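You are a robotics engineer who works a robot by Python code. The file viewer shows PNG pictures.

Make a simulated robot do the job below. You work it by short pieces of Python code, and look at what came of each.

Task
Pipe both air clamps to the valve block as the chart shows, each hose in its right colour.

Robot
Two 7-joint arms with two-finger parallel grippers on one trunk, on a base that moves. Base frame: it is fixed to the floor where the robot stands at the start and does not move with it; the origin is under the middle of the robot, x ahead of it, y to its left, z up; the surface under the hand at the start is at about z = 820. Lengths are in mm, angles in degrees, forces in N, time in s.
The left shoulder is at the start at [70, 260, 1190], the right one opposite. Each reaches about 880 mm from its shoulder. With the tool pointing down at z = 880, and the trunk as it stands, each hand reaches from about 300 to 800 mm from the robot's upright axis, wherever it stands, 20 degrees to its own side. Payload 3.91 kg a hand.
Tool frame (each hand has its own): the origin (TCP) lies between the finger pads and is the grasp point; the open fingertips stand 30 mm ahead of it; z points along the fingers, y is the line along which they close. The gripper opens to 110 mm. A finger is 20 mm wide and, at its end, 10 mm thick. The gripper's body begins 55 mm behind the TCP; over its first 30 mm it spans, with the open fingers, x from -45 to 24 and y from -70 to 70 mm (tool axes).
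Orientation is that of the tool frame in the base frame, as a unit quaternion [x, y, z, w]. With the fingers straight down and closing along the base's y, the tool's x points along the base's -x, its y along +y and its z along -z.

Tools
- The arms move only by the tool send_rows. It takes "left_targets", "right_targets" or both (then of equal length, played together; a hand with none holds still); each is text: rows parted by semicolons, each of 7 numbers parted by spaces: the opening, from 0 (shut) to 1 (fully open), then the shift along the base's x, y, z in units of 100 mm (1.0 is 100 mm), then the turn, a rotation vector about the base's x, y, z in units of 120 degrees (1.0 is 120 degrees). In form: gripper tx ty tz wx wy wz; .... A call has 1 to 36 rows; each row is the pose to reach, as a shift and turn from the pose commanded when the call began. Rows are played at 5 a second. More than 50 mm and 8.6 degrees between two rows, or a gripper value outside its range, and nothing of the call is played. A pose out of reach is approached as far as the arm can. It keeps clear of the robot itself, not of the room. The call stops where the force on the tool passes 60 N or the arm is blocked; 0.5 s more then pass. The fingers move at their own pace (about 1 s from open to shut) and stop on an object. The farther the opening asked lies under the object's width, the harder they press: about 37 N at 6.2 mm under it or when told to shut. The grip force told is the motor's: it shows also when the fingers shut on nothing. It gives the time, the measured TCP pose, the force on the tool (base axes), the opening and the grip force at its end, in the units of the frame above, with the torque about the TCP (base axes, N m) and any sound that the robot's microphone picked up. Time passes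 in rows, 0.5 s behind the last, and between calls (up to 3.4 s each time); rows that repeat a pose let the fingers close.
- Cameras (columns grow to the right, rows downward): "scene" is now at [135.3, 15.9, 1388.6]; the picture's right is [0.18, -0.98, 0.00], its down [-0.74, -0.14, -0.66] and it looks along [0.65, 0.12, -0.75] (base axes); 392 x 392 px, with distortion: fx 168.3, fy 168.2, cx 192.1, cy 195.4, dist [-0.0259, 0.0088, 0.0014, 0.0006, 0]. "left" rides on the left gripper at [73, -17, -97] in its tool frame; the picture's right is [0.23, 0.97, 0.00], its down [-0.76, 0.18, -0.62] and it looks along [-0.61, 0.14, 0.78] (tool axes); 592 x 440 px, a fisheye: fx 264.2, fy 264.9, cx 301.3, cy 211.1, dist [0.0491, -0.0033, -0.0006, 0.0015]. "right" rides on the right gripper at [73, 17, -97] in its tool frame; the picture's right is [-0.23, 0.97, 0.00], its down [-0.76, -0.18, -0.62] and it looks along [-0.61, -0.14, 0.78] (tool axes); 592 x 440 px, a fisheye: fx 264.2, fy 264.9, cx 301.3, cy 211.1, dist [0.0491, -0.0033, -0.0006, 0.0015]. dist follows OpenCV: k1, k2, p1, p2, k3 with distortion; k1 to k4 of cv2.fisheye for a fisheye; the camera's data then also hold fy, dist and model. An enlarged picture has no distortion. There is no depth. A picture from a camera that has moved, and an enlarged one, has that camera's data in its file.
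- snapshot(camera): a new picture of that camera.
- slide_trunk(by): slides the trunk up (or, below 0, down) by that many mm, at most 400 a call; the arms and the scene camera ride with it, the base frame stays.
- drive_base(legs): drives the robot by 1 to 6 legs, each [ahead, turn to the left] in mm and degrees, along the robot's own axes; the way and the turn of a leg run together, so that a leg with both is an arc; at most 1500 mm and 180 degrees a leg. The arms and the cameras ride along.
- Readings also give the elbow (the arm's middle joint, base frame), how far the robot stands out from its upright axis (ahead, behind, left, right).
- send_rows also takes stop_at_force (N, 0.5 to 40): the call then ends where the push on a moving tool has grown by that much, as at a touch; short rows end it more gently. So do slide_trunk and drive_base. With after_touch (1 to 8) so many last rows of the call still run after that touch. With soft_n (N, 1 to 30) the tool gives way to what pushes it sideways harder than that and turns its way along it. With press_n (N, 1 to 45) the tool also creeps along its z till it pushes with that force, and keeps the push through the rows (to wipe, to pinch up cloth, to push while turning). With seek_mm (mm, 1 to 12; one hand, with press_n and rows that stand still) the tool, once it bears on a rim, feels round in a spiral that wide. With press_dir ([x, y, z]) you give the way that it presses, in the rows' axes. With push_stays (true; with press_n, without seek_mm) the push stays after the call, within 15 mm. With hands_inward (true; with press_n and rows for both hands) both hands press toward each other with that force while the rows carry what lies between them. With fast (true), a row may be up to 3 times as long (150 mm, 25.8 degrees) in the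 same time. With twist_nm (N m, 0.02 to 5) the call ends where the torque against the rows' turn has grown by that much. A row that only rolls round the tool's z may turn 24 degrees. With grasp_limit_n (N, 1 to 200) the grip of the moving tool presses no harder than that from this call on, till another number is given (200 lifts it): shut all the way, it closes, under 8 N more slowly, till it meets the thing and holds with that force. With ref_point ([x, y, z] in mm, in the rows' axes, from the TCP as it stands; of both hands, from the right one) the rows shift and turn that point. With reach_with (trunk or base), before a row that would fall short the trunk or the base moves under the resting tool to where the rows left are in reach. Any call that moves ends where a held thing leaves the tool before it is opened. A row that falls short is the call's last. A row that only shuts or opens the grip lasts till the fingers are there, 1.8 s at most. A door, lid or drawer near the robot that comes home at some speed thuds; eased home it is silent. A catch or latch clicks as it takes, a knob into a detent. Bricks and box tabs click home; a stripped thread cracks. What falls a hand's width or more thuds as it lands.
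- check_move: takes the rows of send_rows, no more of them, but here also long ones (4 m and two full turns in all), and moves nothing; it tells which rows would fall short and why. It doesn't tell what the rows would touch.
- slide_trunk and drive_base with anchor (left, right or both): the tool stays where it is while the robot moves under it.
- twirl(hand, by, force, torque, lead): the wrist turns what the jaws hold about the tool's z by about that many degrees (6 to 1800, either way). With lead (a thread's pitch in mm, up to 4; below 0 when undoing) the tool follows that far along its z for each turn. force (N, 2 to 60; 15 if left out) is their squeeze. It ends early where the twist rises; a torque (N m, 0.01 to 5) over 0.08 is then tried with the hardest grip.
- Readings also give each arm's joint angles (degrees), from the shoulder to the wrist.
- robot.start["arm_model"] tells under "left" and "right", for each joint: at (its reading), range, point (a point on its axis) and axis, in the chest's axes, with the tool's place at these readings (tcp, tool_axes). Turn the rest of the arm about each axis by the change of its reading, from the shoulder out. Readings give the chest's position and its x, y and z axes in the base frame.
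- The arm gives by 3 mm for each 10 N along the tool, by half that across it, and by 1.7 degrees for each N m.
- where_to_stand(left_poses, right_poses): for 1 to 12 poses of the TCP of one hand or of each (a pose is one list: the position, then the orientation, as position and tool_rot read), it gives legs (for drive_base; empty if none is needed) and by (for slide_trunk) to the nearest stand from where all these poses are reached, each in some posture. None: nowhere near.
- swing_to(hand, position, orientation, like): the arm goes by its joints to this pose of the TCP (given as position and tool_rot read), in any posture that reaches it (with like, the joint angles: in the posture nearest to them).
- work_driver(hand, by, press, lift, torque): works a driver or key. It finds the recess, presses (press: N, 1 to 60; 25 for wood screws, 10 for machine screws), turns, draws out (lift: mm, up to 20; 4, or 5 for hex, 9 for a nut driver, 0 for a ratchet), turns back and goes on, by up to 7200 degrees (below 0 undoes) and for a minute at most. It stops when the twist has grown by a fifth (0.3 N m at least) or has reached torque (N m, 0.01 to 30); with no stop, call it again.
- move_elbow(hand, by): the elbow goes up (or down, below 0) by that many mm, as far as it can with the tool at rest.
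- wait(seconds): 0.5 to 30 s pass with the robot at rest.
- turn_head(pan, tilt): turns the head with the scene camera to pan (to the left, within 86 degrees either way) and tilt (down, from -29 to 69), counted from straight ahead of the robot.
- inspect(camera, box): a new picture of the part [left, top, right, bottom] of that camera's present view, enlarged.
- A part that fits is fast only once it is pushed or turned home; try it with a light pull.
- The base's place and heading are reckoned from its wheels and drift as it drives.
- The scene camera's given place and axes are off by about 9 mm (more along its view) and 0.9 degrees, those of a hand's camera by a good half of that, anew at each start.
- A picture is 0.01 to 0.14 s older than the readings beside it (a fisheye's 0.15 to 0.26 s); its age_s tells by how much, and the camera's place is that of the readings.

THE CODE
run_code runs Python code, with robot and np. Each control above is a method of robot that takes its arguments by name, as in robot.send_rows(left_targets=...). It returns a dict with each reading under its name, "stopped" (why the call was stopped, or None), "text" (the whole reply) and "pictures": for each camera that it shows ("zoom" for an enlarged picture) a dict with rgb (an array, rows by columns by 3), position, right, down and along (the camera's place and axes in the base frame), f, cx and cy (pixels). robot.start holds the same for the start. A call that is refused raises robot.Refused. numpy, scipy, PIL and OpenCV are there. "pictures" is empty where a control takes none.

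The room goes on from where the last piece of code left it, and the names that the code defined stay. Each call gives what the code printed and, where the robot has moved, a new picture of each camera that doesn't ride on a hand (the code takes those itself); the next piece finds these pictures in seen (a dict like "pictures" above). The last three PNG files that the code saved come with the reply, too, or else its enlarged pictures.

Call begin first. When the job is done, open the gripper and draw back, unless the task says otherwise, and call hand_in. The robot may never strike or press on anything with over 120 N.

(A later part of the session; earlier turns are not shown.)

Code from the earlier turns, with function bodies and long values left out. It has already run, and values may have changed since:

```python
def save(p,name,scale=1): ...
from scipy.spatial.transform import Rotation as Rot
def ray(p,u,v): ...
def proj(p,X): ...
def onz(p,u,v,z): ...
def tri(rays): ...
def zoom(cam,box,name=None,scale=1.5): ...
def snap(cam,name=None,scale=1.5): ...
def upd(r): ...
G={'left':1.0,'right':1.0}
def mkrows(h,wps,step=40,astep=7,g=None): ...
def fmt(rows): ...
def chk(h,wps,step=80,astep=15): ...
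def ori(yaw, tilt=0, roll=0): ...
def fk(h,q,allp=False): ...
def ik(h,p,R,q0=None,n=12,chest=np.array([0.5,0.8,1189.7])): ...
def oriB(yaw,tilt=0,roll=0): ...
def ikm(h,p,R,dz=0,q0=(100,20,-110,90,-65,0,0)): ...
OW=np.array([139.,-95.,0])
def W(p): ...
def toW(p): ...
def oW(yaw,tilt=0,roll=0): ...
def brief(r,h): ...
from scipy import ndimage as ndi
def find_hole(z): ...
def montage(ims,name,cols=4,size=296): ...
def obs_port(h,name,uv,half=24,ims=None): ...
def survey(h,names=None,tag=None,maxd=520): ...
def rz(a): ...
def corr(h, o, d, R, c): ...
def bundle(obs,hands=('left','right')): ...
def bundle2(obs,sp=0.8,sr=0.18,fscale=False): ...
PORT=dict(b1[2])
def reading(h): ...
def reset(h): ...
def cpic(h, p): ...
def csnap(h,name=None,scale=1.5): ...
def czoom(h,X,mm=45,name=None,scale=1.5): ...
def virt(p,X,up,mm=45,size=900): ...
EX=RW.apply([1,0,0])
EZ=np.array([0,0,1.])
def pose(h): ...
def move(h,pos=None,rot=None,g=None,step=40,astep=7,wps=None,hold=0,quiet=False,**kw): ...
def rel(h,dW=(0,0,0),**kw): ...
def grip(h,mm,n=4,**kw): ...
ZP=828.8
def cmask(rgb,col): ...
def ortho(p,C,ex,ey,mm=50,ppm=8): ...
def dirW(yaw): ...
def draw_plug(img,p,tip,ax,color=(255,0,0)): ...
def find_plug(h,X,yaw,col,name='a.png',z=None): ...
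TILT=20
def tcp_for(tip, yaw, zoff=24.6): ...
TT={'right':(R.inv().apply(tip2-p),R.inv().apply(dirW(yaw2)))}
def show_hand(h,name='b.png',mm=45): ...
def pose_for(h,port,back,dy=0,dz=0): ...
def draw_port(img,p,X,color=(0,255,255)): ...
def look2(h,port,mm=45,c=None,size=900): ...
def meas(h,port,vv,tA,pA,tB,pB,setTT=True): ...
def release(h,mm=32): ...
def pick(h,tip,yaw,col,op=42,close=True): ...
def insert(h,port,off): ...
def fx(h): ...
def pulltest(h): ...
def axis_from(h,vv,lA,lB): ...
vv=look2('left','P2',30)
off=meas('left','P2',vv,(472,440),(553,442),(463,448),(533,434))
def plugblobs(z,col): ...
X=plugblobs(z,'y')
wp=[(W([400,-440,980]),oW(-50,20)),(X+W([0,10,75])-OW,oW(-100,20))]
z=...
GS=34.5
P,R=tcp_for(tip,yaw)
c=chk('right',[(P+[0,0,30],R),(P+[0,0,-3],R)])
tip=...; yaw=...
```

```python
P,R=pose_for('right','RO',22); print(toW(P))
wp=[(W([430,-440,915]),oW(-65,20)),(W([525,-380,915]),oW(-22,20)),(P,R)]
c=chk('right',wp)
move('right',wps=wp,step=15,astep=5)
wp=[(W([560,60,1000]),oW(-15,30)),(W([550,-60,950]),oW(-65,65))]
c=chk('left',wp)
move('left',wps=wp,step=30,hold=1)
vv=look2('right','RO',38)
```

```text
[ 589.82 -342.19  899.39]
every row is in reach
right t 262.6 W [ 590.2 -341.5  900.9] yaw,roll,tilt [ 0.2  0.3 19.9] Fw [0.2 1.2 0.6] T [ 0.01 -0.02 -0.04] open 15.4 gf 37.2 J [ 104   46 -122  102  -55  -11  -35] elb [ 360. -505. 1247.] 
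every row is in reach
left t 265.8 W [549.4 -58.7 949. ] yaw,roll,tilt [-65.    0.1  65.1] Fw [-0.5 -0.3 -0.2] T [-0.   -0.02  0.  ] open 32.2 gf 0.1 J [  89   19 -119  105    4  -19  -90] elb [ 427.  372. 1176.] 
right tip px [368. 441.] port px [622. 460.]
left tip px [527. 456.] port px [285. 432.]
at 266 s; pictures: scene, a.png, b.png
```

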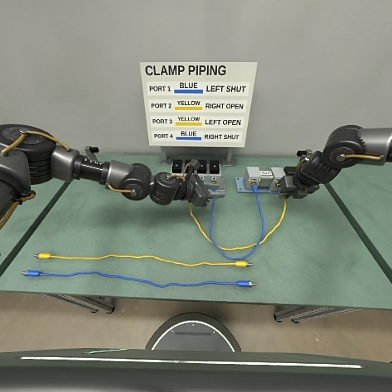

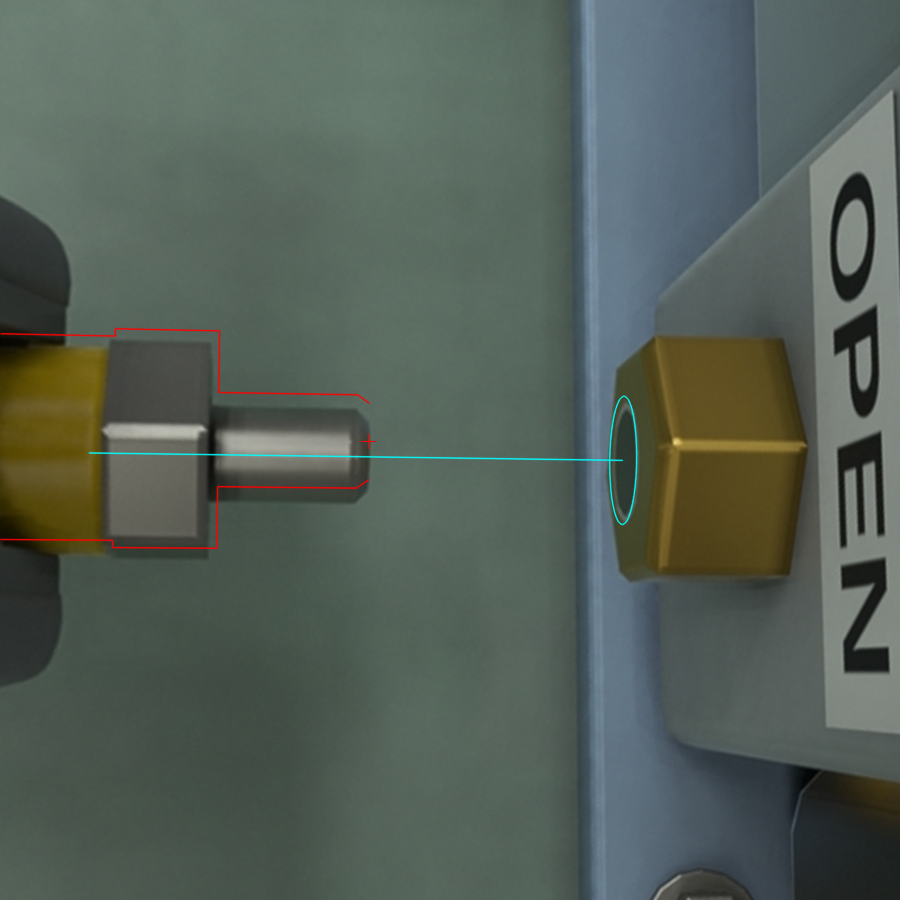

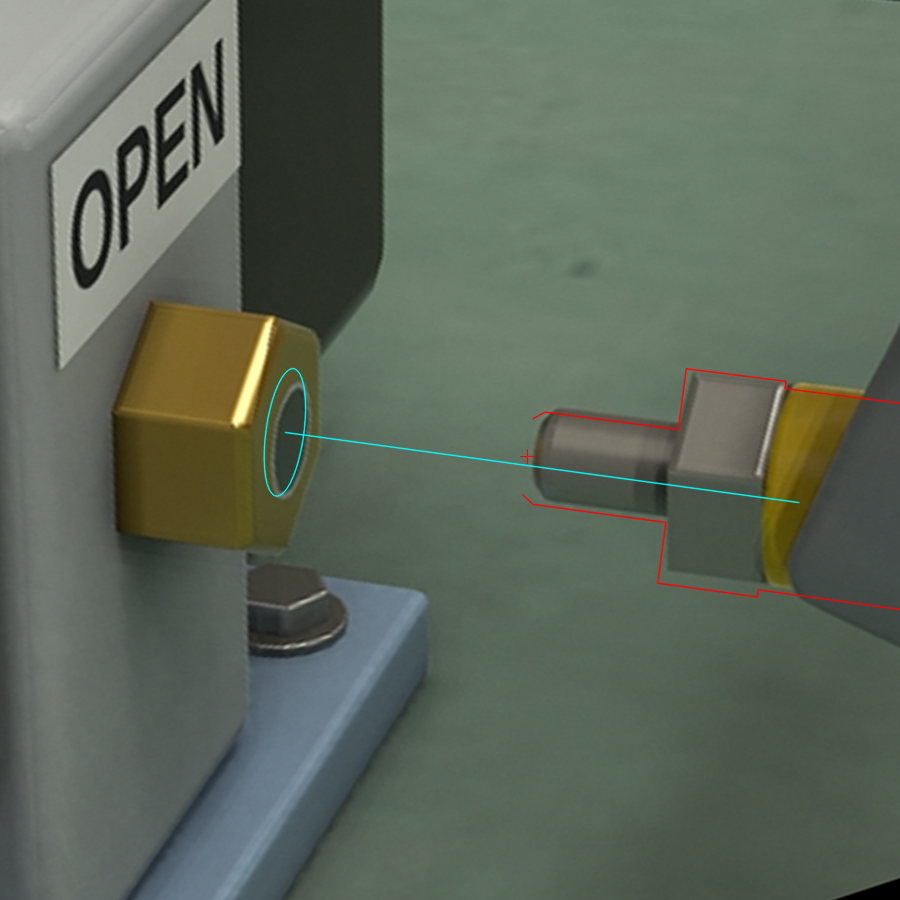

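```python
off=meas('right','RO',vv,(368,456),(625,459),(544,452),(291,441))
rel('right',np.array([-5,0,0])-off,step=6,hold=2)
vv=look2('right','RO',30)
```

```text
tip - port (W) [-22.27  -0.33   2.05] res [0.09 0.09] tip in tool [33.9  1.4 37. ]
right t 266.8 W [ 608.2 -341.3  897.6] yaw,roll,tilt [ 0.1  0.2 19.9] Fw [ 0.2  0.3 -1.3] T [-0.01  0.03 -0.02] open 15.4 gf 36.9 J [ 103   44 -122   98  -54  -10  -37] elb [ 369. -498. 1242.] 
right tip px [479. 454.] port px [541. 447.]
left tip px [423. 453.] port px [364. 430.]
at 267 s; pictures: scene, a.png, b.png
```

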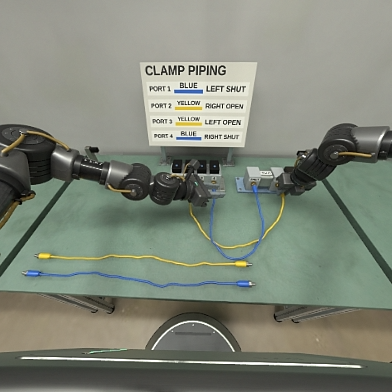

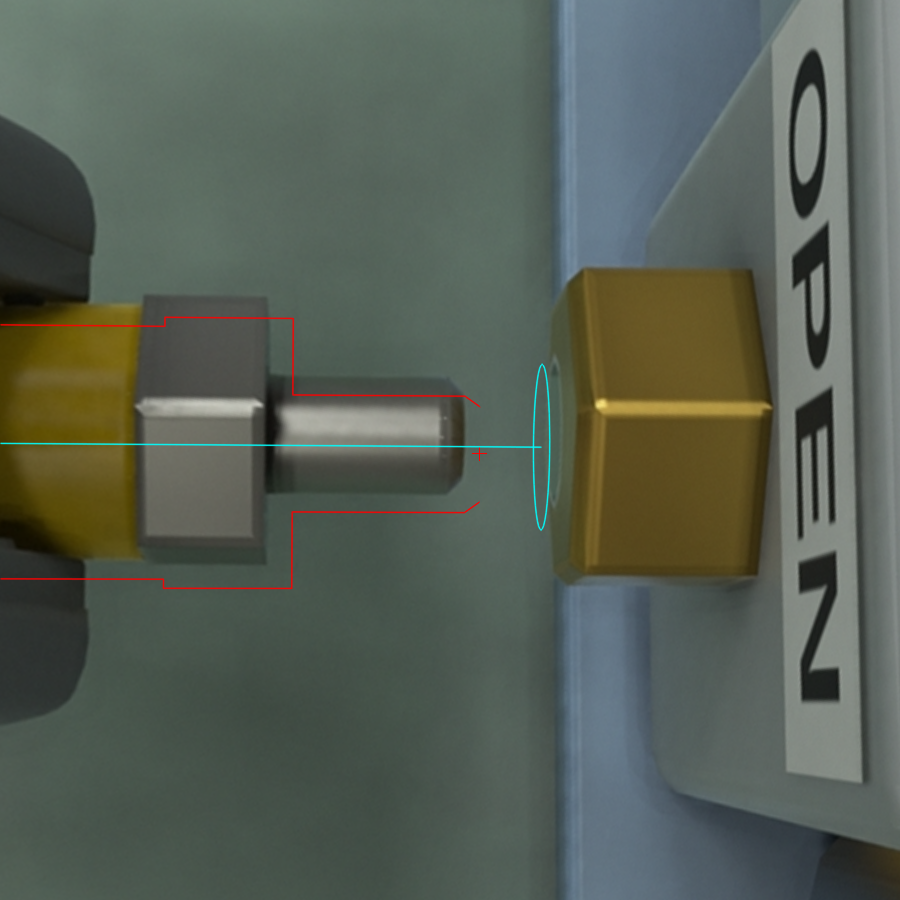

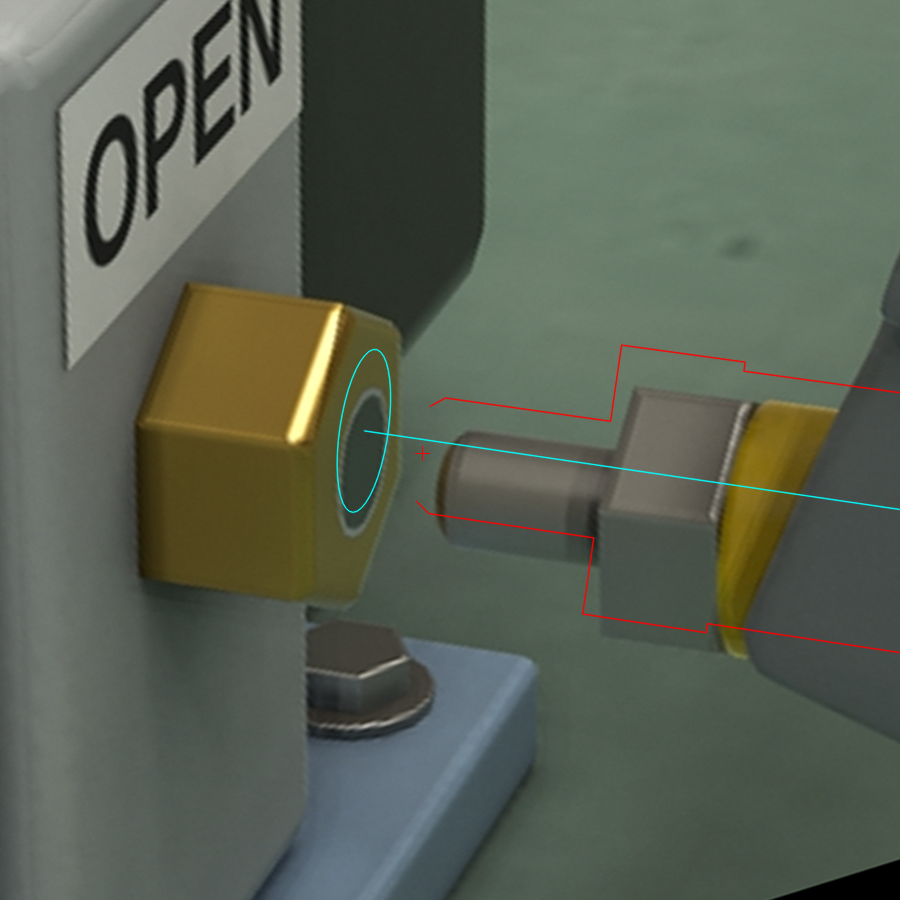

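```python
off=meas('right','RO',vv,(463,435),(554,432),(450,486),(363,462))
if insert('right','RO',off):
    vv=look2('right','RO',30,c=PORT['RO']-EX*8)
    if pulltest('right'):
        release('right')
        z=czoom('left',PORT['RO']-EX*20,55); save(virt(z,PORT['RO']-EX*20,EZ,50,700),'b.png')
```

```text
tip - port (W) [-6.04 -0.14 -0.9 ] res [0.04 0.04] tip in tool [32.2  1.2 36. ]
right t 271.9 W [ 620.3 -341.3  900.2] yaw,roll,tilt [ 0.1  0.2 19.7] Fw [-0.8 -0.9 -0.3] T [-0.04  0.03 -0.01] open 15.4 gf 37.0 J [ 102   43 -121   95  -54   -8  -38] elb [ 376. -489. 1242.] STOP: stopped in row 19 (right hand): the force on the tool changed by as much as was asked; the commanded pose now lies on the row's line, as far along as the tool got
   > stopped in row 19 (right hand): the force on the tool changed by as much as was asked; the commanded pose now lies on the row's line, as far along as the tool got
depth 6.0
right t 275.6 W [ 626.9 -340.4  900.1] yaw,roll,tilt [ 0.1  0.2 18.8] Fw [-17.4   0.1   0. ] T [ 0.03  0.34 -0.01] open 15.4 gf 36.6 J [ 102   42 -121   92  -54   -6  -40] elb [ 378. -486. 1242.] 
   > heard: snap
depth 12.6
right tip px [756. 433.] port px [570. 448.]
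left tip px [162. 402.] port px [337. 433.]
pull 6.4 N, hand moved -1.1 mm
right t 284.4 W [ 626.  -341.8  899.3] yaw,roll,tilt [-0.1  0.4 19.9] Fw [ 0.5 -0.5 -0.4] T [ 0.01 -0.01 -0.02] open 32.1 gf 0.0 J [ 102   43 -121   93  -54   -8  -39] elb [ 375. -489. 1240.] 
right t 285.6 W [ 602.9 -341.4  955.6] yaw,roll,tilt [-0.   0.3 19.9] Fw [ 0.7  0.  -0.9] T [-0.02  0.01  0.01] open 32.1 gf 0.0 J [ 109   46 -119  101  -61   -6  -35] elb [ 357. -503. 1271.]
at 286 s; pictures: scene, a.png, b.png
```

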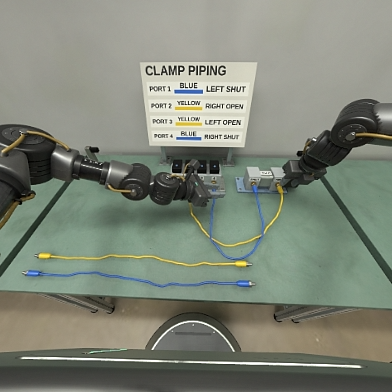

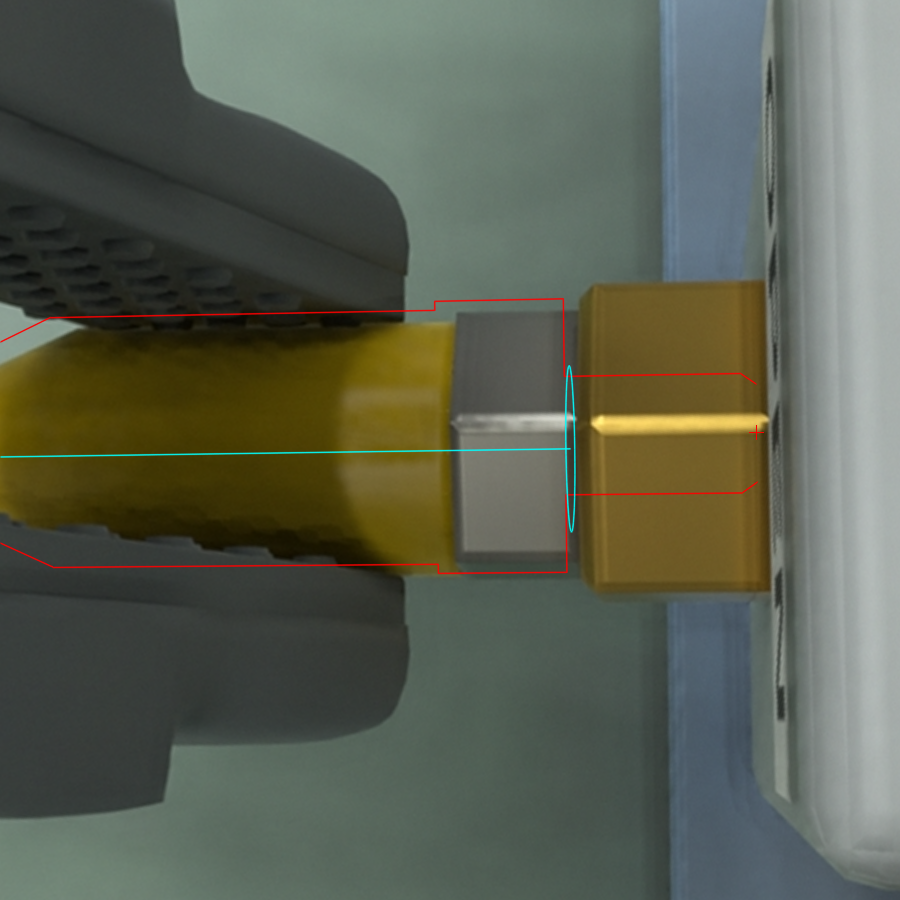

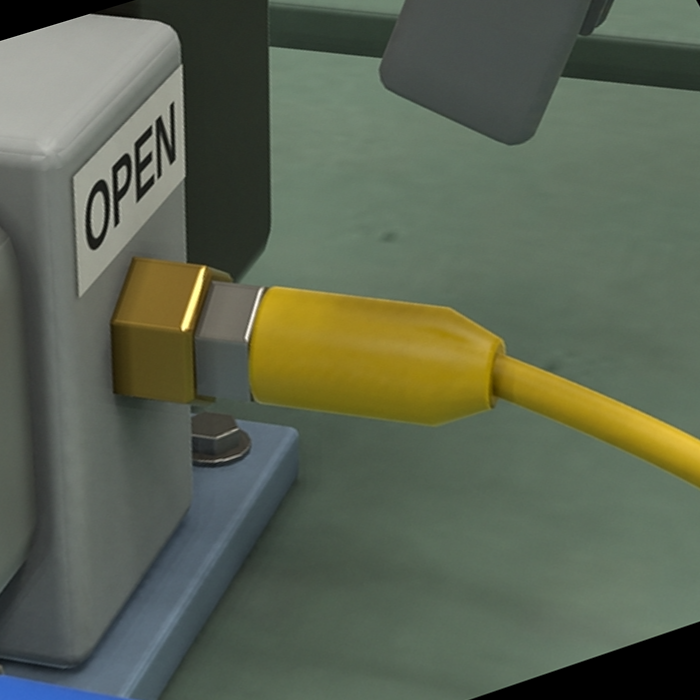

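```python
sc=snap('scene'); XL=onz(sc,44,256,ZP); XR=onz(sc,241,264,ZP); print(toW(XL),toW(XR))
move('left',wps=[(W([520,150,1010]),oW(-20,35))],g=0.42,step=30)
wp=[(W([430,400,1000]),oW(45,20)),(W([350,505,905]),oW(90,20))]
c=chk('left',wp)
if 'every row' in c['text']:
    move('left',wps=wp,step=30,hold=1); tipL,yawL=find_plug('left',XL,90,'y','a.png')
wp=[(W([500,-260,1000]),oW(-35,20)),(W([342,-140,910]),oW(-90,20))]
c=chk('right',wp)
if 'every row' in c['text']:
    move('right',wps=wp,g=0.42,step=30,hold=1); tipR,yawR=find_plug('right',XR,-90,'y','b.png'); csnap('right','c.png')
```

```text
[351.95 519.63 828.8 ] [ 343.05 -153.94  828.8 ]
left t 287.8 W [ 521.8  150.4 1009.8] yaw,roll,tilt [-19.8  -0.1  35. ] Fw [0.  0.5 0.8] T [-0.02  0.    0.  ] open 46.3 gf 0.0 J [ 121   24 -125  128  -48  -24  -14] elb [ 376.  400. 1360.] 
every row is in reach
left t 291.8 W [347.4 504.2 904.4] yaw,roll,tilt [89.7 -0.1 19.8] Fw [ 0.3 -0.1  1. ] T [ 0.03  0.02 -0.01] open 46.3 gf 0.0 J [ 122   59 -147  130  -75  -15   62] elb [ 250.  582. 1282.] 
plug tip W [343.1 542.9 828.8] yaw 89.7 width 16.6 front [17.  17.1]
every row is in reach
right t 295.1 W [ 340.7 -141.6  912.6] yaw,roll,tilt [-89.6  -0.3  19.9] Fw [-0.3 -0.5 -0.5] T [-0.02 -0.03  0.01] open 46.3 gf 0.0 J [ 109   -1 -120  133  -70    7  128] elb [ 438. -215. 1302.] 
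plug tip W [ 341.6 -183.   828.8] yaw -89.6 width 16.5 front [17.1 16.9]
at 295 s; pictures: scene, a.png, b.png, c.png
```

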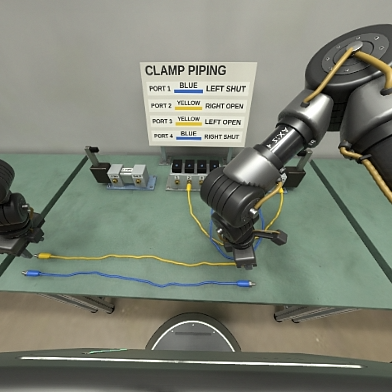

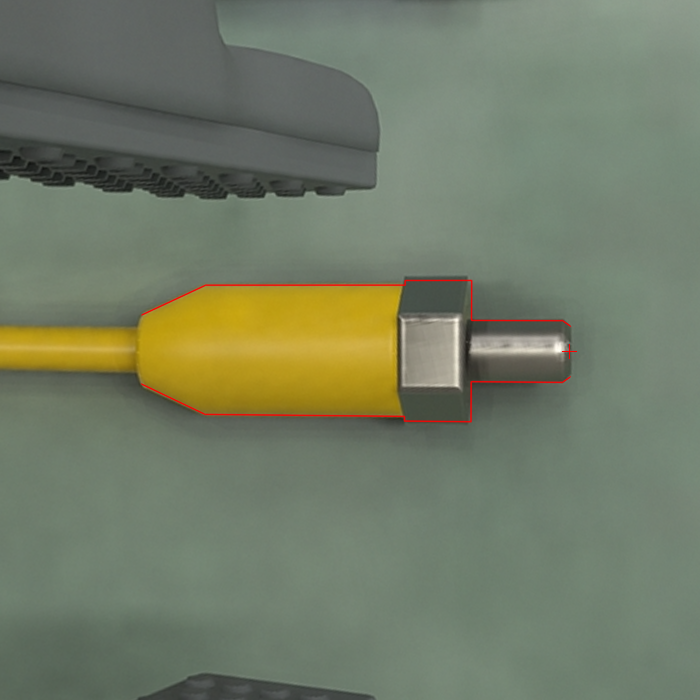

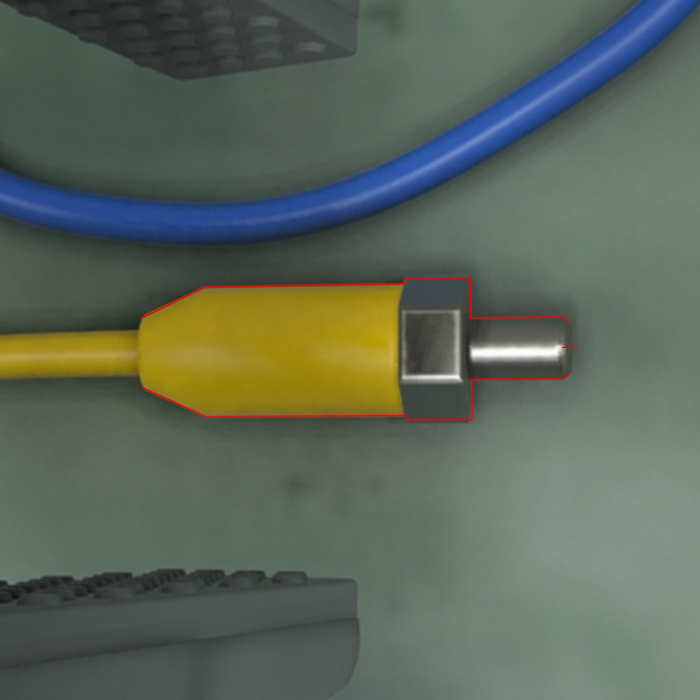

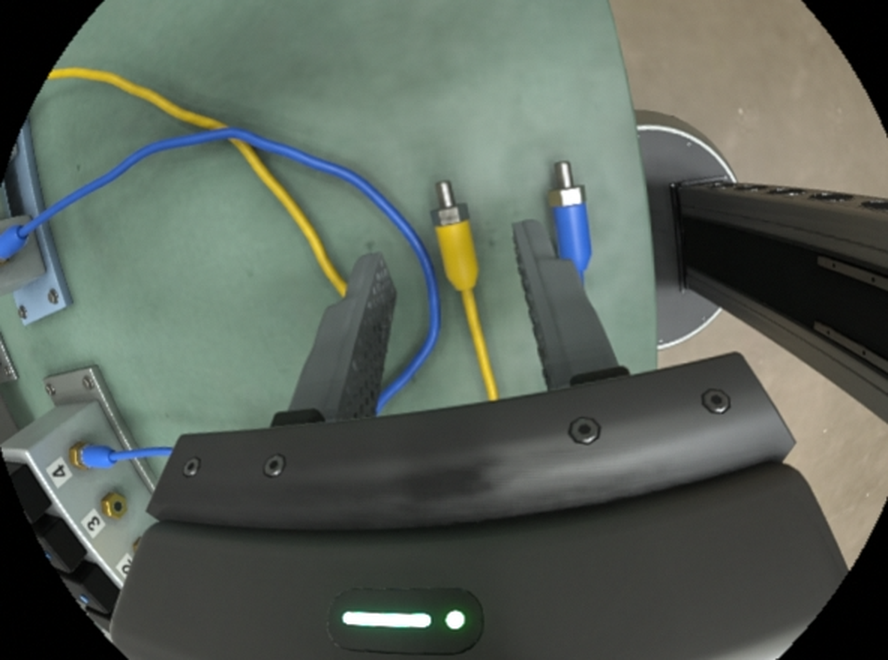

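```python
R=oW(-90,10); zt=R.apply([0,0,1])
def tcp_tip(xy,z): return W([xy[0],xy[1],z])-zt*30
wp=[(tcp_tip((360,-200),850),R)]
c=chk('right',wp+[(tcp_tip((360,-200),823.5),R),(tcp_tip((392,-155),823.5),R)])
move('right',wps=wp,g=0.02,step=15,hold=3)
z=czoom('right',W([360,-190,823]),60); save(virt(z,W([360,-190,823]),EX,55,700),'a.png')
move('right',tcp_tip((360,-200),823.7),R,step=2,stop_at_force=3)
z=czoom('right',W([360,-190,823]),60); save(virt(z,W([360,-190,823]),EX,55,700),'b.png')
```

```text
every row is in reach
right t 296.8 W [ 359.6 -191.9  880.1] yaw,roll,tilt [-89.9   0.1  10. ] Fw [ 0.1 -0.   0.6] T [-0.04  0.01  0.01] open 2.8 gf 0.0 J [ 105   14 -126  136  -66   -7  116] elb [ 446. -318. 1274.] 
right t 300.0 W [ 360.7 -196.6  851.6] yaw,roll,tilt [-90.3   0.1  10. ] Fw [-0.1  0.  -1.1] T [-0.    0.03 -0.04] open 2.8 gf 0.0 J [ 101   15 -128  133  -66  -11  114] elb [ 448. -323. 1248.]
at 300 s; pictures: scene, a.png, b.png
```

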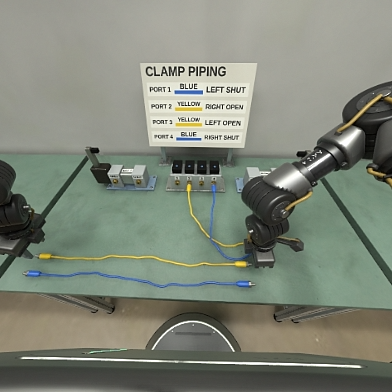

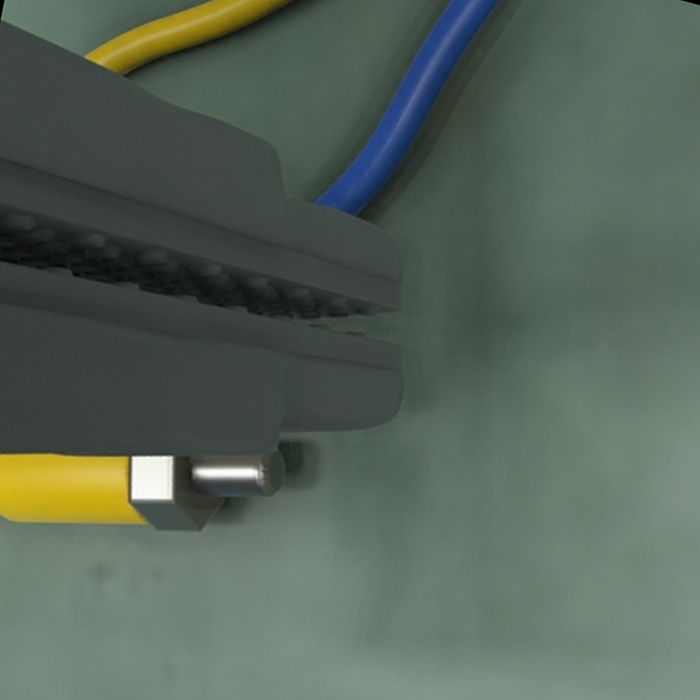

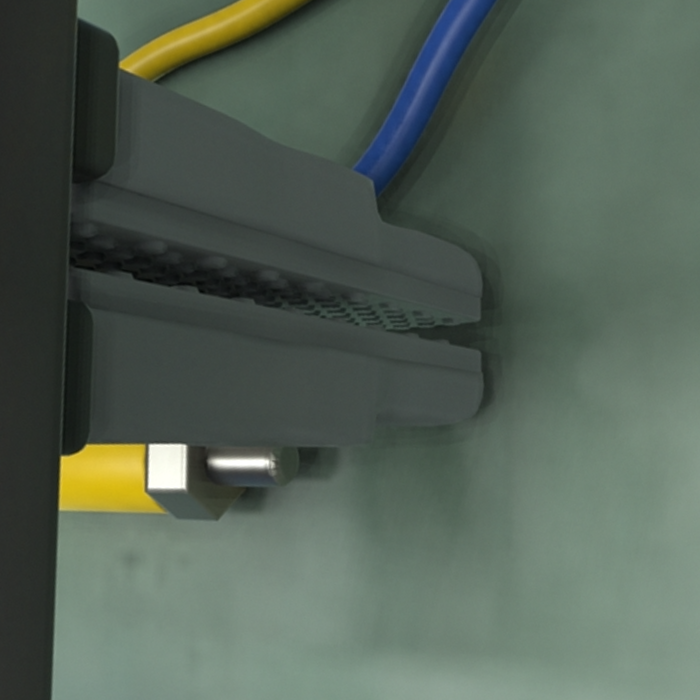

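```python
rel('right',(14,8,0.7),step=4,stop_at_force=5)
rel('right',(18,35,0),step=4,stop_at_force=5)
rel('right',(-8,0,0),step=4)
rel('right',(0,0,50),step=15)
move('right',W([345,-140,905]),oW(-90,20),g=0.38,step=20,hold=2)
tipR,yawR=find_plug('right',XR,-90,'y','b.png'); _=csnap('right','c.png')
```

```text
right t 301.4 W [ 377.5 -188.3  853.2] yaw,roll,tilt [-90.3   0.1  10.1] Fw [-0.2 -0.1  0. ] T [-0.03 -0.01  0.01] open 2.8 gf 0.2 J [ 101   14 -127  130  -66   -9  112] elb [ 447. -321. 1246.] 
right t 303.9 W [ 394.3 -152.7  852.8] yaw,roll,tilt [-90.4  -0.1  10.1] Fw [-0.4 -0.6  1.2] T [-0.01  0.01  0.  ] open 2.8 gf 0.0 J [ 100   10 -125  124  -66   -5  110] elb [ 452. -293. 1248.] 
right t 304.6 W [ 385.1 -154.   853.9] yaw,roll,tilt [-90.3   0.1  10. ] Fw [-0.9  0.8 -0.1] T [ 0.02 -0.01 -0.01] open 2.8 gf 0.1 J [ 100   10 -125  125  -66   -6  112] elb [ 451. -288. 1245.] 
right t 305.9 W [ 385.1 -151.4  903.7] yaw,roll,tilt [-90.3   0.1  10. ] Fw [-0.1 -0.4 -0.9] T [ 0.01  0.02 -0.02] open 2.8 gf 0.0 J [ 108   11 -121  129  -67    1  115] elb [ 444. -297. 1292.] 
right t 307.2 W [ 345.2 -141.9  902.5] yaw,roll,tilt [-90.    0.1  20.1] Fw [0.5 0.5 0.7] T [-0.    0.02 -0.02] open 42.1 gf 0.0 J [ 107   -1 -121  132  -71    6  128] elb [ 441. -216. 1291.] 
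plug tip W [ 342.6 -182.7  828.8] yaw -89.6 width 16.7 front [17.1 17.1]
at 307 s; pictures: scene, b.png, c.png
```

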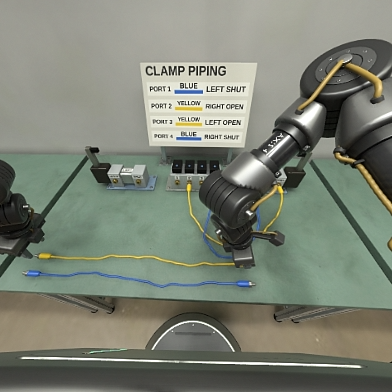

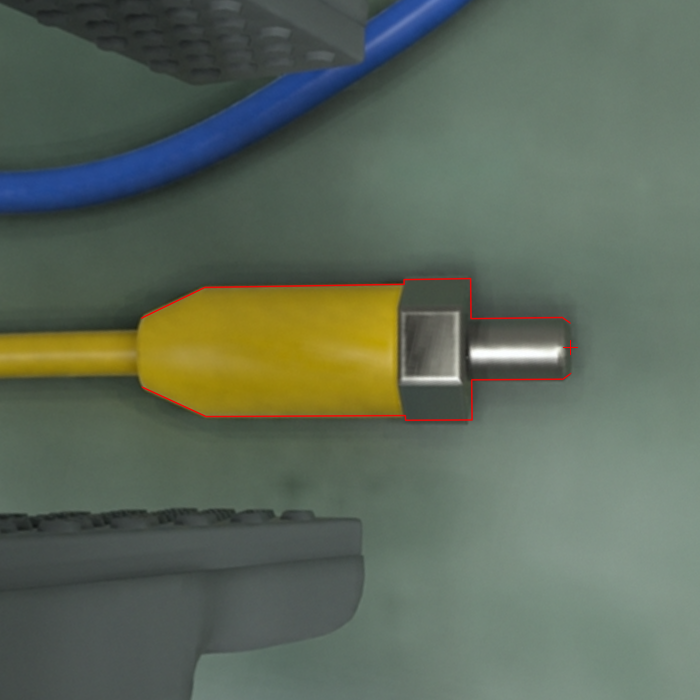

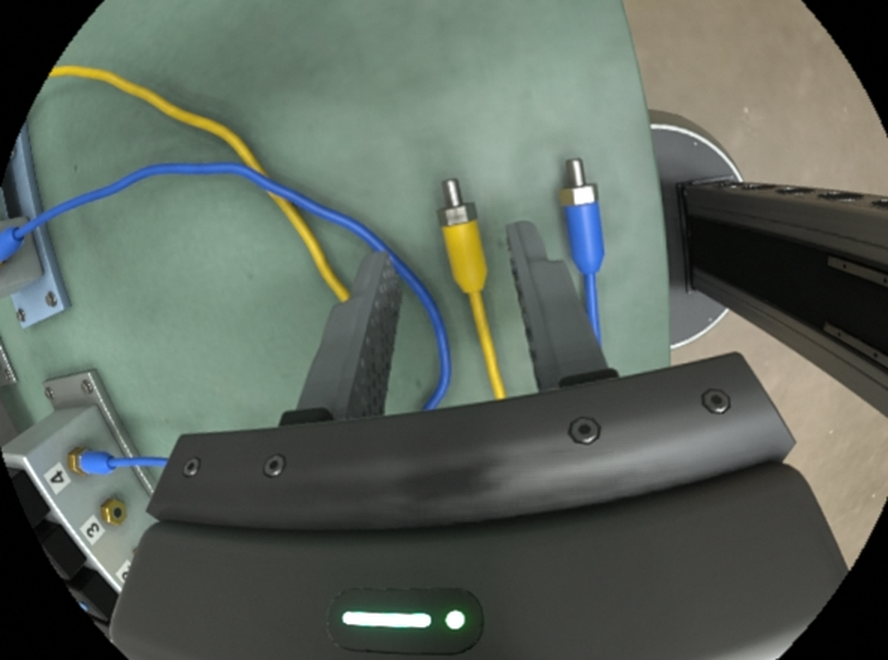

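```python
def pick(h,tip,yaw,col,op=42,name='a.png',side=0):
    global GS
    GS=34.5 if h=='right' else 36.0
    P,R=tcp_for(tip,yaw)
    move(h,P+[0,0,30],R,g=42/110,step=25,hold=2,quiet=True)
    tip,yaw=find_plug(h,tip-dirW(yaw)*34,yaw,col,name)
    P,R=tcp_for(tip,yaw); P=P+side*EX
    move(h,P+[0,0,18],R,g=op/110,step=12,hold=2,quiet=True)
    move(h,P+[0,0,5],R,step=4,hold=1,quiet=True,stop_at_force=5)
    r=rel(h,(0,0,-10),step=0.8,stop_at_force=3)
    if pose(h)[0][2]>854.5: print('stopped high'); return None
    rel(h,(0,0,0.3),quiet=True)
    grip(h,0,5)
    p,R=pose(h); TT[h]=(R.inv().apply(tip-p),np.array([np.cos(np.radians(TILT)),0,np.sin(np.radians(TILT))])); print('TT',TT[h][0])
    TT[h][0][1]=1.3 if h=='right' else 0
    show_hand(h,name)
    return tip,yaw
P,R=tcp_for(tipL,yawL); c=chk('left',[(P+[0,0,30],R),(P+[0,0,-3],R)])
if pick('right',tipR,yawR,'y',op=28,name='a.png',side=-1) and 'every row' in c['text']:
    pick('left',tipL,yawL,'y',op=36,name='b.png')
```

```text
every row is in reach
plug tip W [ 341.8 -182.3  828.8] yaw -89.9 width 16.6 front [17.  16.9]
right t 313.6 W [ 341.3 -139.   852.1] yaw,roll,tilt [-90.   -0.1  19.8] Fw [-1.  -0.2  1.2] T [-0.02  0.03 -0.03] open 27.7 gf 0.1 J [ 100   -3 -126  128  -70   -1  127] elb [ 450. -204. 1245.] STOP: stopped in row 13 (right hand): the force on the tool changed by as much as was asked; the commanded pose now lies on the row's line, as far along as the tool got
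   > stopped in row 13 (right hand): the force on the tool changed by as much as was asked; the commanded pose now lies on the row's line, as far along as the tool got
right t 315.2 W [ 342.2 -140.5  851.4] yaw,roll,tilt [-90.   -0.1  19.8] Fw [ 0.2 -0.8  0.5] T [-0.02  0.01  0.03] open 15.2 gf 37.2 J [ 100   -3 -126  128  -70   -1  127] elb [ 450. -204. 1245.] 
TT [31.66  0.43 35.39]
plug tip W [341.7 543.4 828.8] yaw 89.9 width 16.7 front [17.  17.1]
left t 321.4 W [343.2 497.9 850.5] yaw,roll,tilt [90.  -0.1 20.3] Fw [-0.4 -0.1 -0.1] T [-0.03 -0.    0.  ] open 36.3 gf 0.0 J [ 109   59 -141  127  -74  -22   64] elb [ 265.  582. 1236.] STOP: stopped in row 13 (left hand): the force on the tool changed by as much as was asked; the commanded pose now lies on the row's line, as far along as the tool got
   > stopped in row 13 (left hand): the force on the tool changed by as much as was asked; the commanded pose now lies on the row's line, as far along as the tool got
left t 323.3 W [342.8 497.7 851.9] yaw,roll,tilt [89.6 -0.  20.2] Fw [ 1.8 -0.2  1.2] T [-0.04 -0.02  0.04] open 15.3 gf 37.4 J [ 109   59 -141  127  -74  -22   64] elb [ 265.  582. 1236.] 
TT [34.88 -1.41 37.49]
at 323 s; pictures: scene, a.png, b.png
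```

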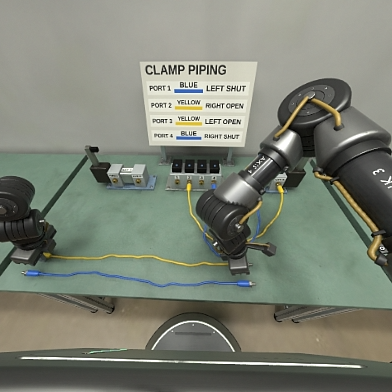

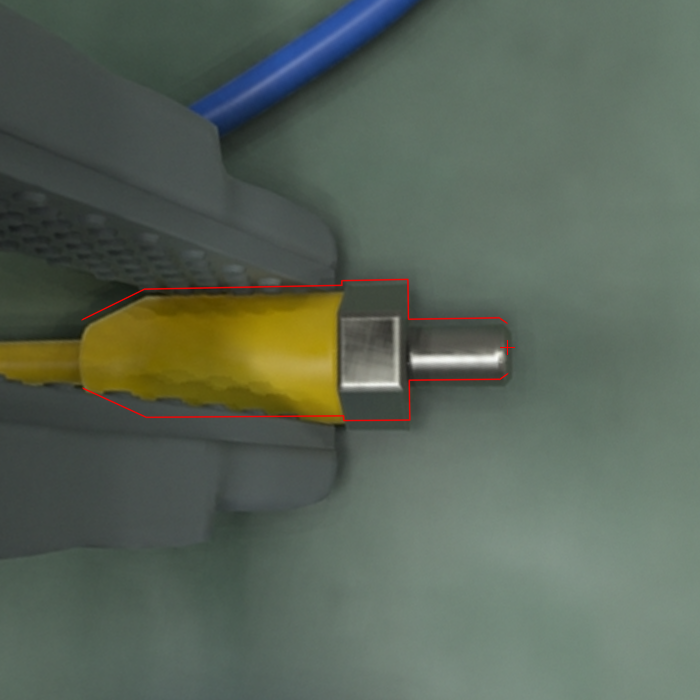

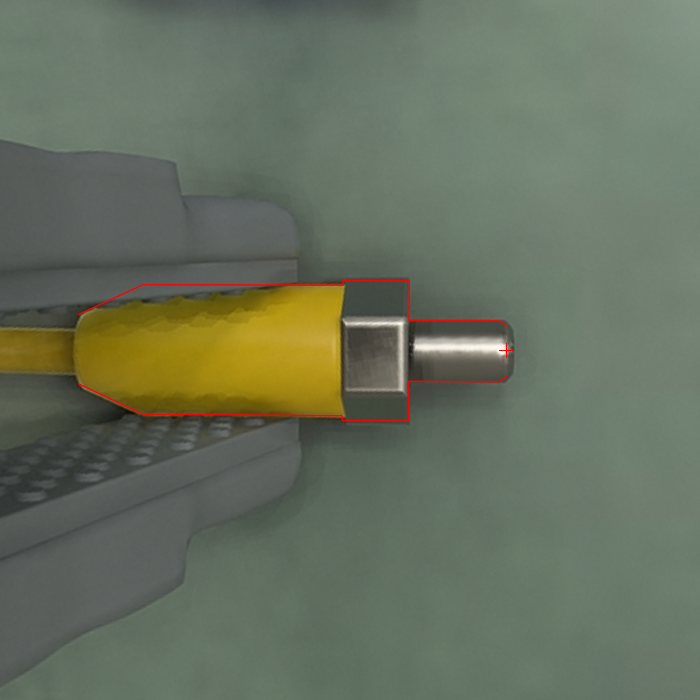

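```python
def rows_n(h,wps,ns):
    p0,R0=pose(h); rows=[]; pa,Ra=p0,R0
    for (pb,Rb),n in zip(wps,ns):
        w=(Rb*Ra.inv()).as_rotvec()
        for i in range(1,n+1):
            p=pa+(pb-pa)*i/n; R=Rot.from_rotvec(w*i/n)*Ra
            rows.append([G[h],*((p-p0)/100),*(np.degrees((R*R0.inv()).as_rotvec())/120)])
        pa,Ra=pb,Rb
    return rows
def move2(wl,wr,ns,**kw):
    a=fmt(rows_n('left',wl,ns)); b=fmt(rows_n('right',wr,ns))
    c=robot.check_move(left_targets=a,right_targets=b); print(c['text'])
    if 'every row' not in c['text']: return None
    r=upd(robot.send_rows(left_targets=a,right_targets=b,**kw)); brief(r,'left'); brief(r,'right'); return r
wl=[(W([348,484,905]),oW(87,20)),(W([440,440,985]),oW(55,20)),(W([550,405,985]),oW(15,20))]
wr=[(W([346,-126,905]),oW(-87,20)),(W([440,-85,985]),oW(-55,20)),(W([560,-30,985]),oW(-15,20))]
r=move2(wl,wr,[5,12,12])
_=zoom('scene',[20,130,300,320],'c.png',2)
```

```text
every row is in reach
left t 330.0 W [550.9 406.7 984.5] yaw,roll,tilt [15.3 -0.3 19.8] Fw [-0.3 -0.7  0.5] T [ 0.01 -0.03  0.03] open 15.4 gf 36.9 J [ 118   50 -125  108  -65   -6  -20] elb [ 300.  540. 1300.] 
right t 330.0 W [558.1 -28.8 985.5] yaw,roll,tilt [-14.9  -0.1  20. ] Fw [-0.4 -0.8 -0.1] T [-0.02  0.01 -0.01] open 15.2 gf 37.0 J [ 119   -4 -125   98  -59    6   25] elb [ 413. -200. 1360.]
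at 330 s; pictures: scene, c.png
```

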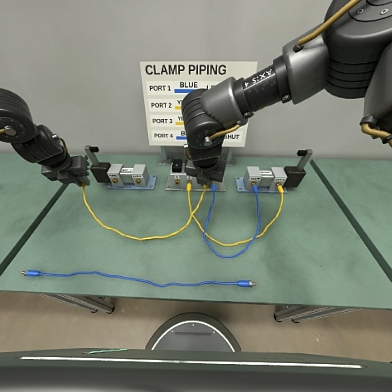

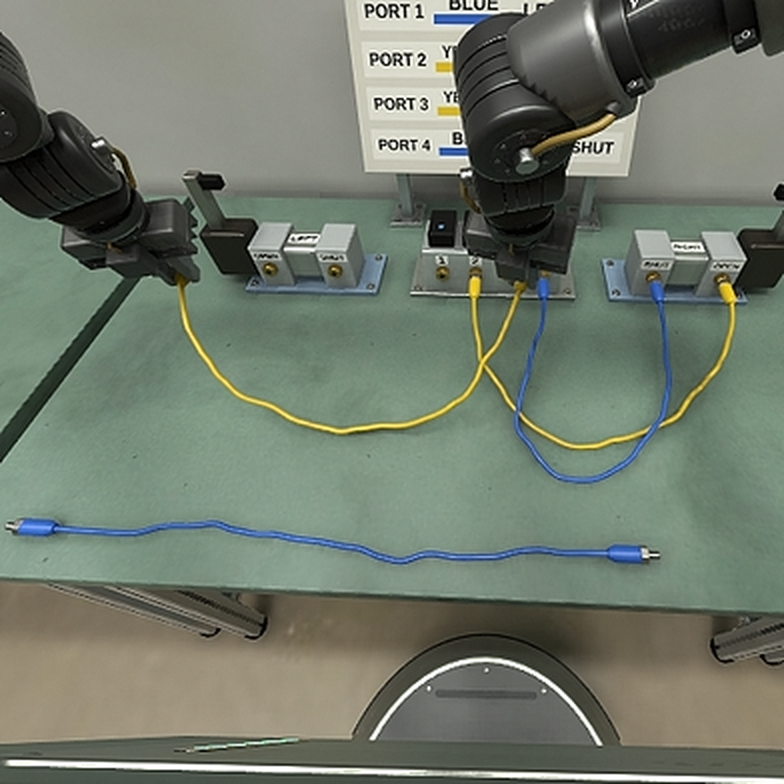

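```python
P,R=pose_for('right','P3',20); print(toW(P))
wl=[(W([555,350,965]),oW(0,28,-12)),(W([555,300,940]),oW(-15,35,-25))]
wr=[(P+[0,0,50],R),(P,R)]
r=move2(wl,wr,[7,8])
upd(robot.wait(seconds=0.5))
vv=look2('right','P3',38); _=csnap('left','c.png')
```

```text
[595.12 -14.78 897.65]
every row is in reach
left t 333.5 W [554.1 299.4 939.3] yaw,roll,tilt [-14.8 -25.   35.2] Fw [-0.3 -0.4 -0.7] T [ 0.04 -0.03  0.03] open 15.4 gf 37.2 J [ 100   60 -117  113  -29   -4  -50] elb [ 267.  581. 1213.] 
right t 333.5 W [595.7 -16.2 896.6] yaw,roll,tilt [-0.1  0.1 20.1] Fw [ 0.3  0.1 -1. ] T [0.   0.05 0.02] open 15.2 gf 37.1 J [ 105   -3 -125   87  -56   -4    2] elb [ 444. -207. 1270.] 
right tip px [380. 458.] port px [613. 443.]
left tip px [520. 457.] port px [288. 435.]
at 334 s; pictures: scene, a.png, b.png, c.png
```

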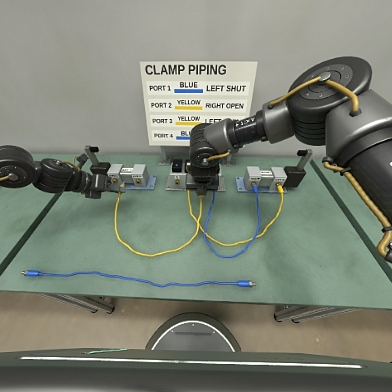

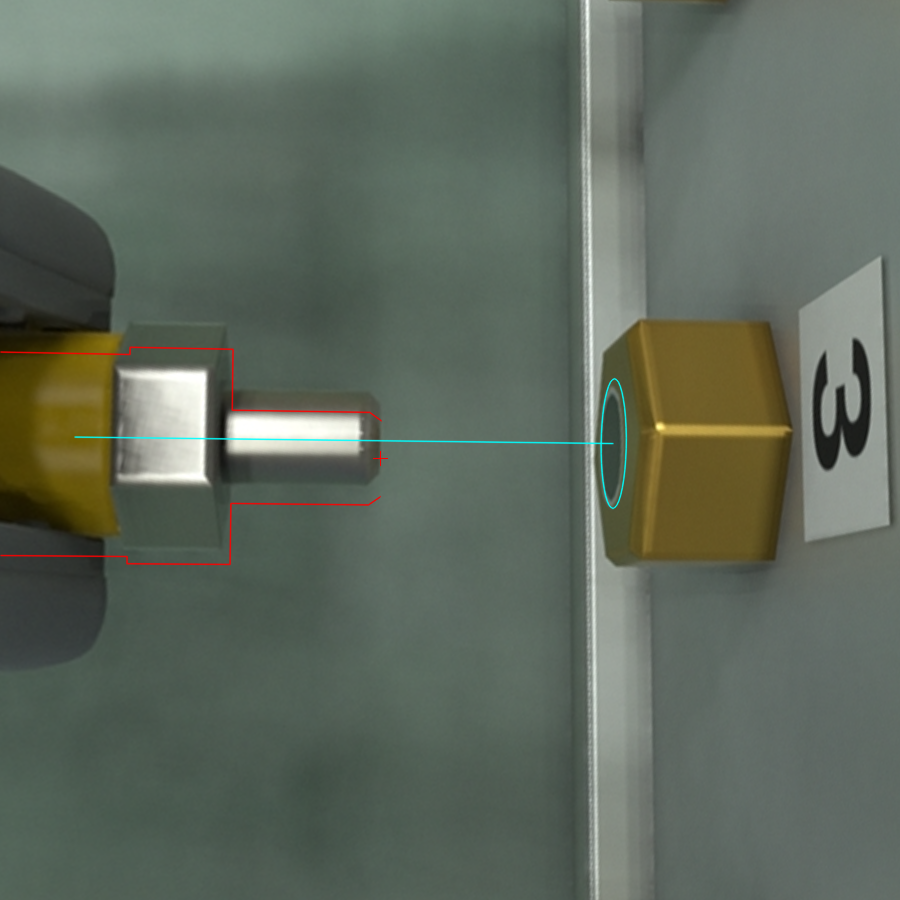

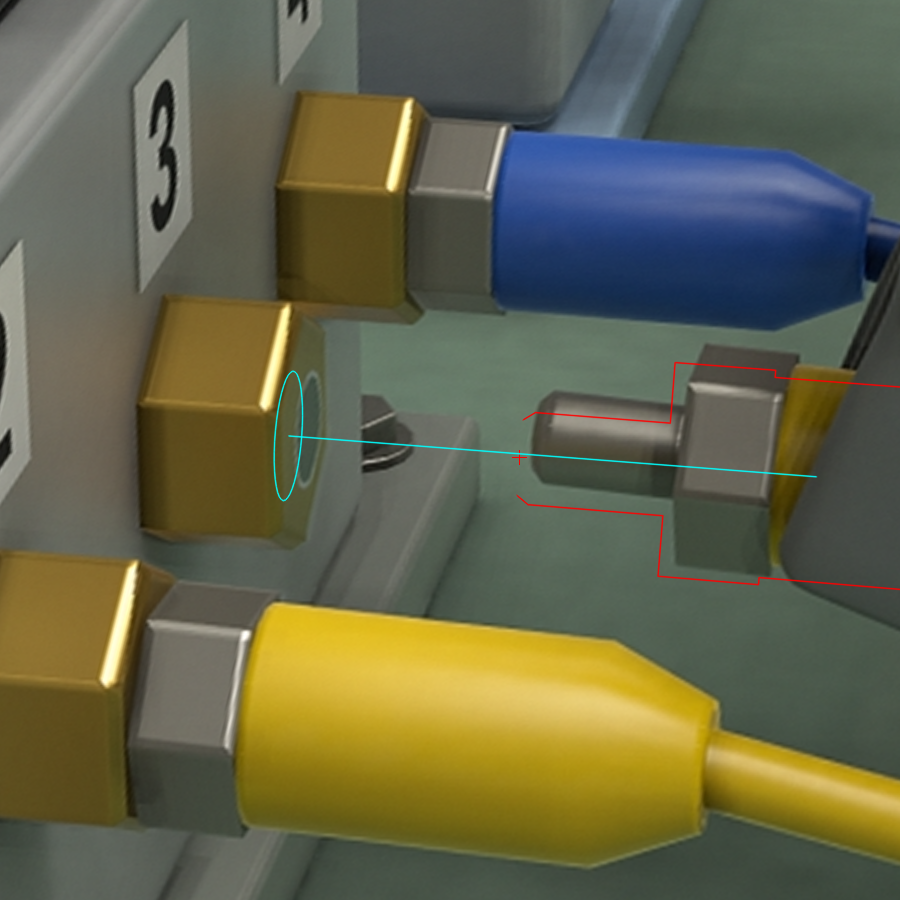

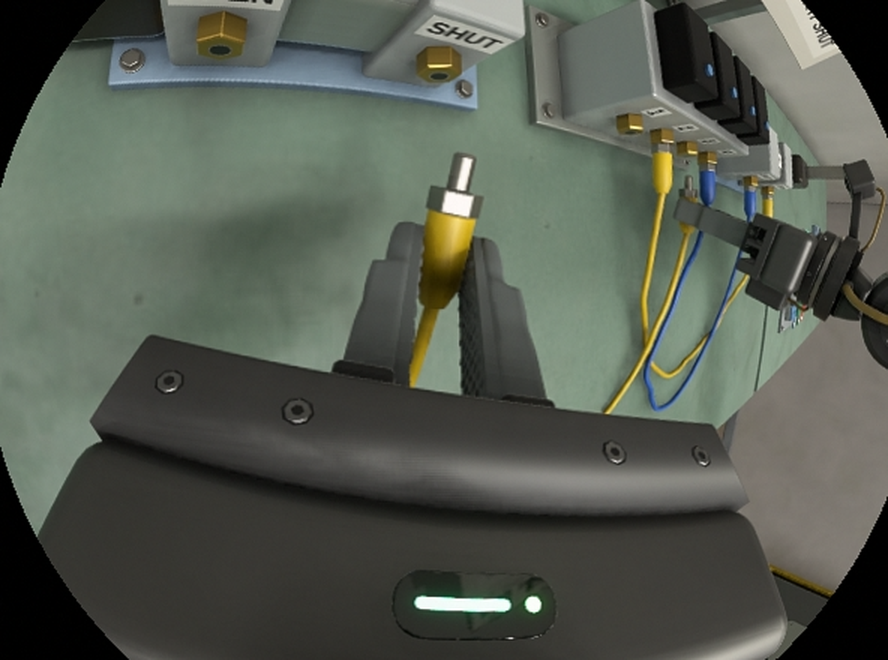

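```python
off=meas('right','P3',vv,(380,439),(610,447),(537,436),(309,430))
rel('right',np.array([-5,0,0])-off,step=6,hold=2)
vv=look2('right','P3',30)
```

```text
tip - port (W) [-19.65   0.29   1.19] res [0.02 0.02] tip in tool [32.5 -0.4 33.4]
right t 335.1 W [609.  -15.3 895.3] yaw,roll,tilt [-0.2  0.1 20.1] Fw [ 0.8  0.1 -0.7] T [ 0.01  0.02 -0.01] open 15.2 gf 37.3 J [ 104   -3 -126   83  -55   -2   -1] elb [ 446. -203. 1264.] 
right tip px [465. 442.] port px [555. 459.]
left tip px [434. 453.] port px [349. 437.]
at 335 s; pictures: scene, a.png, b.png
```

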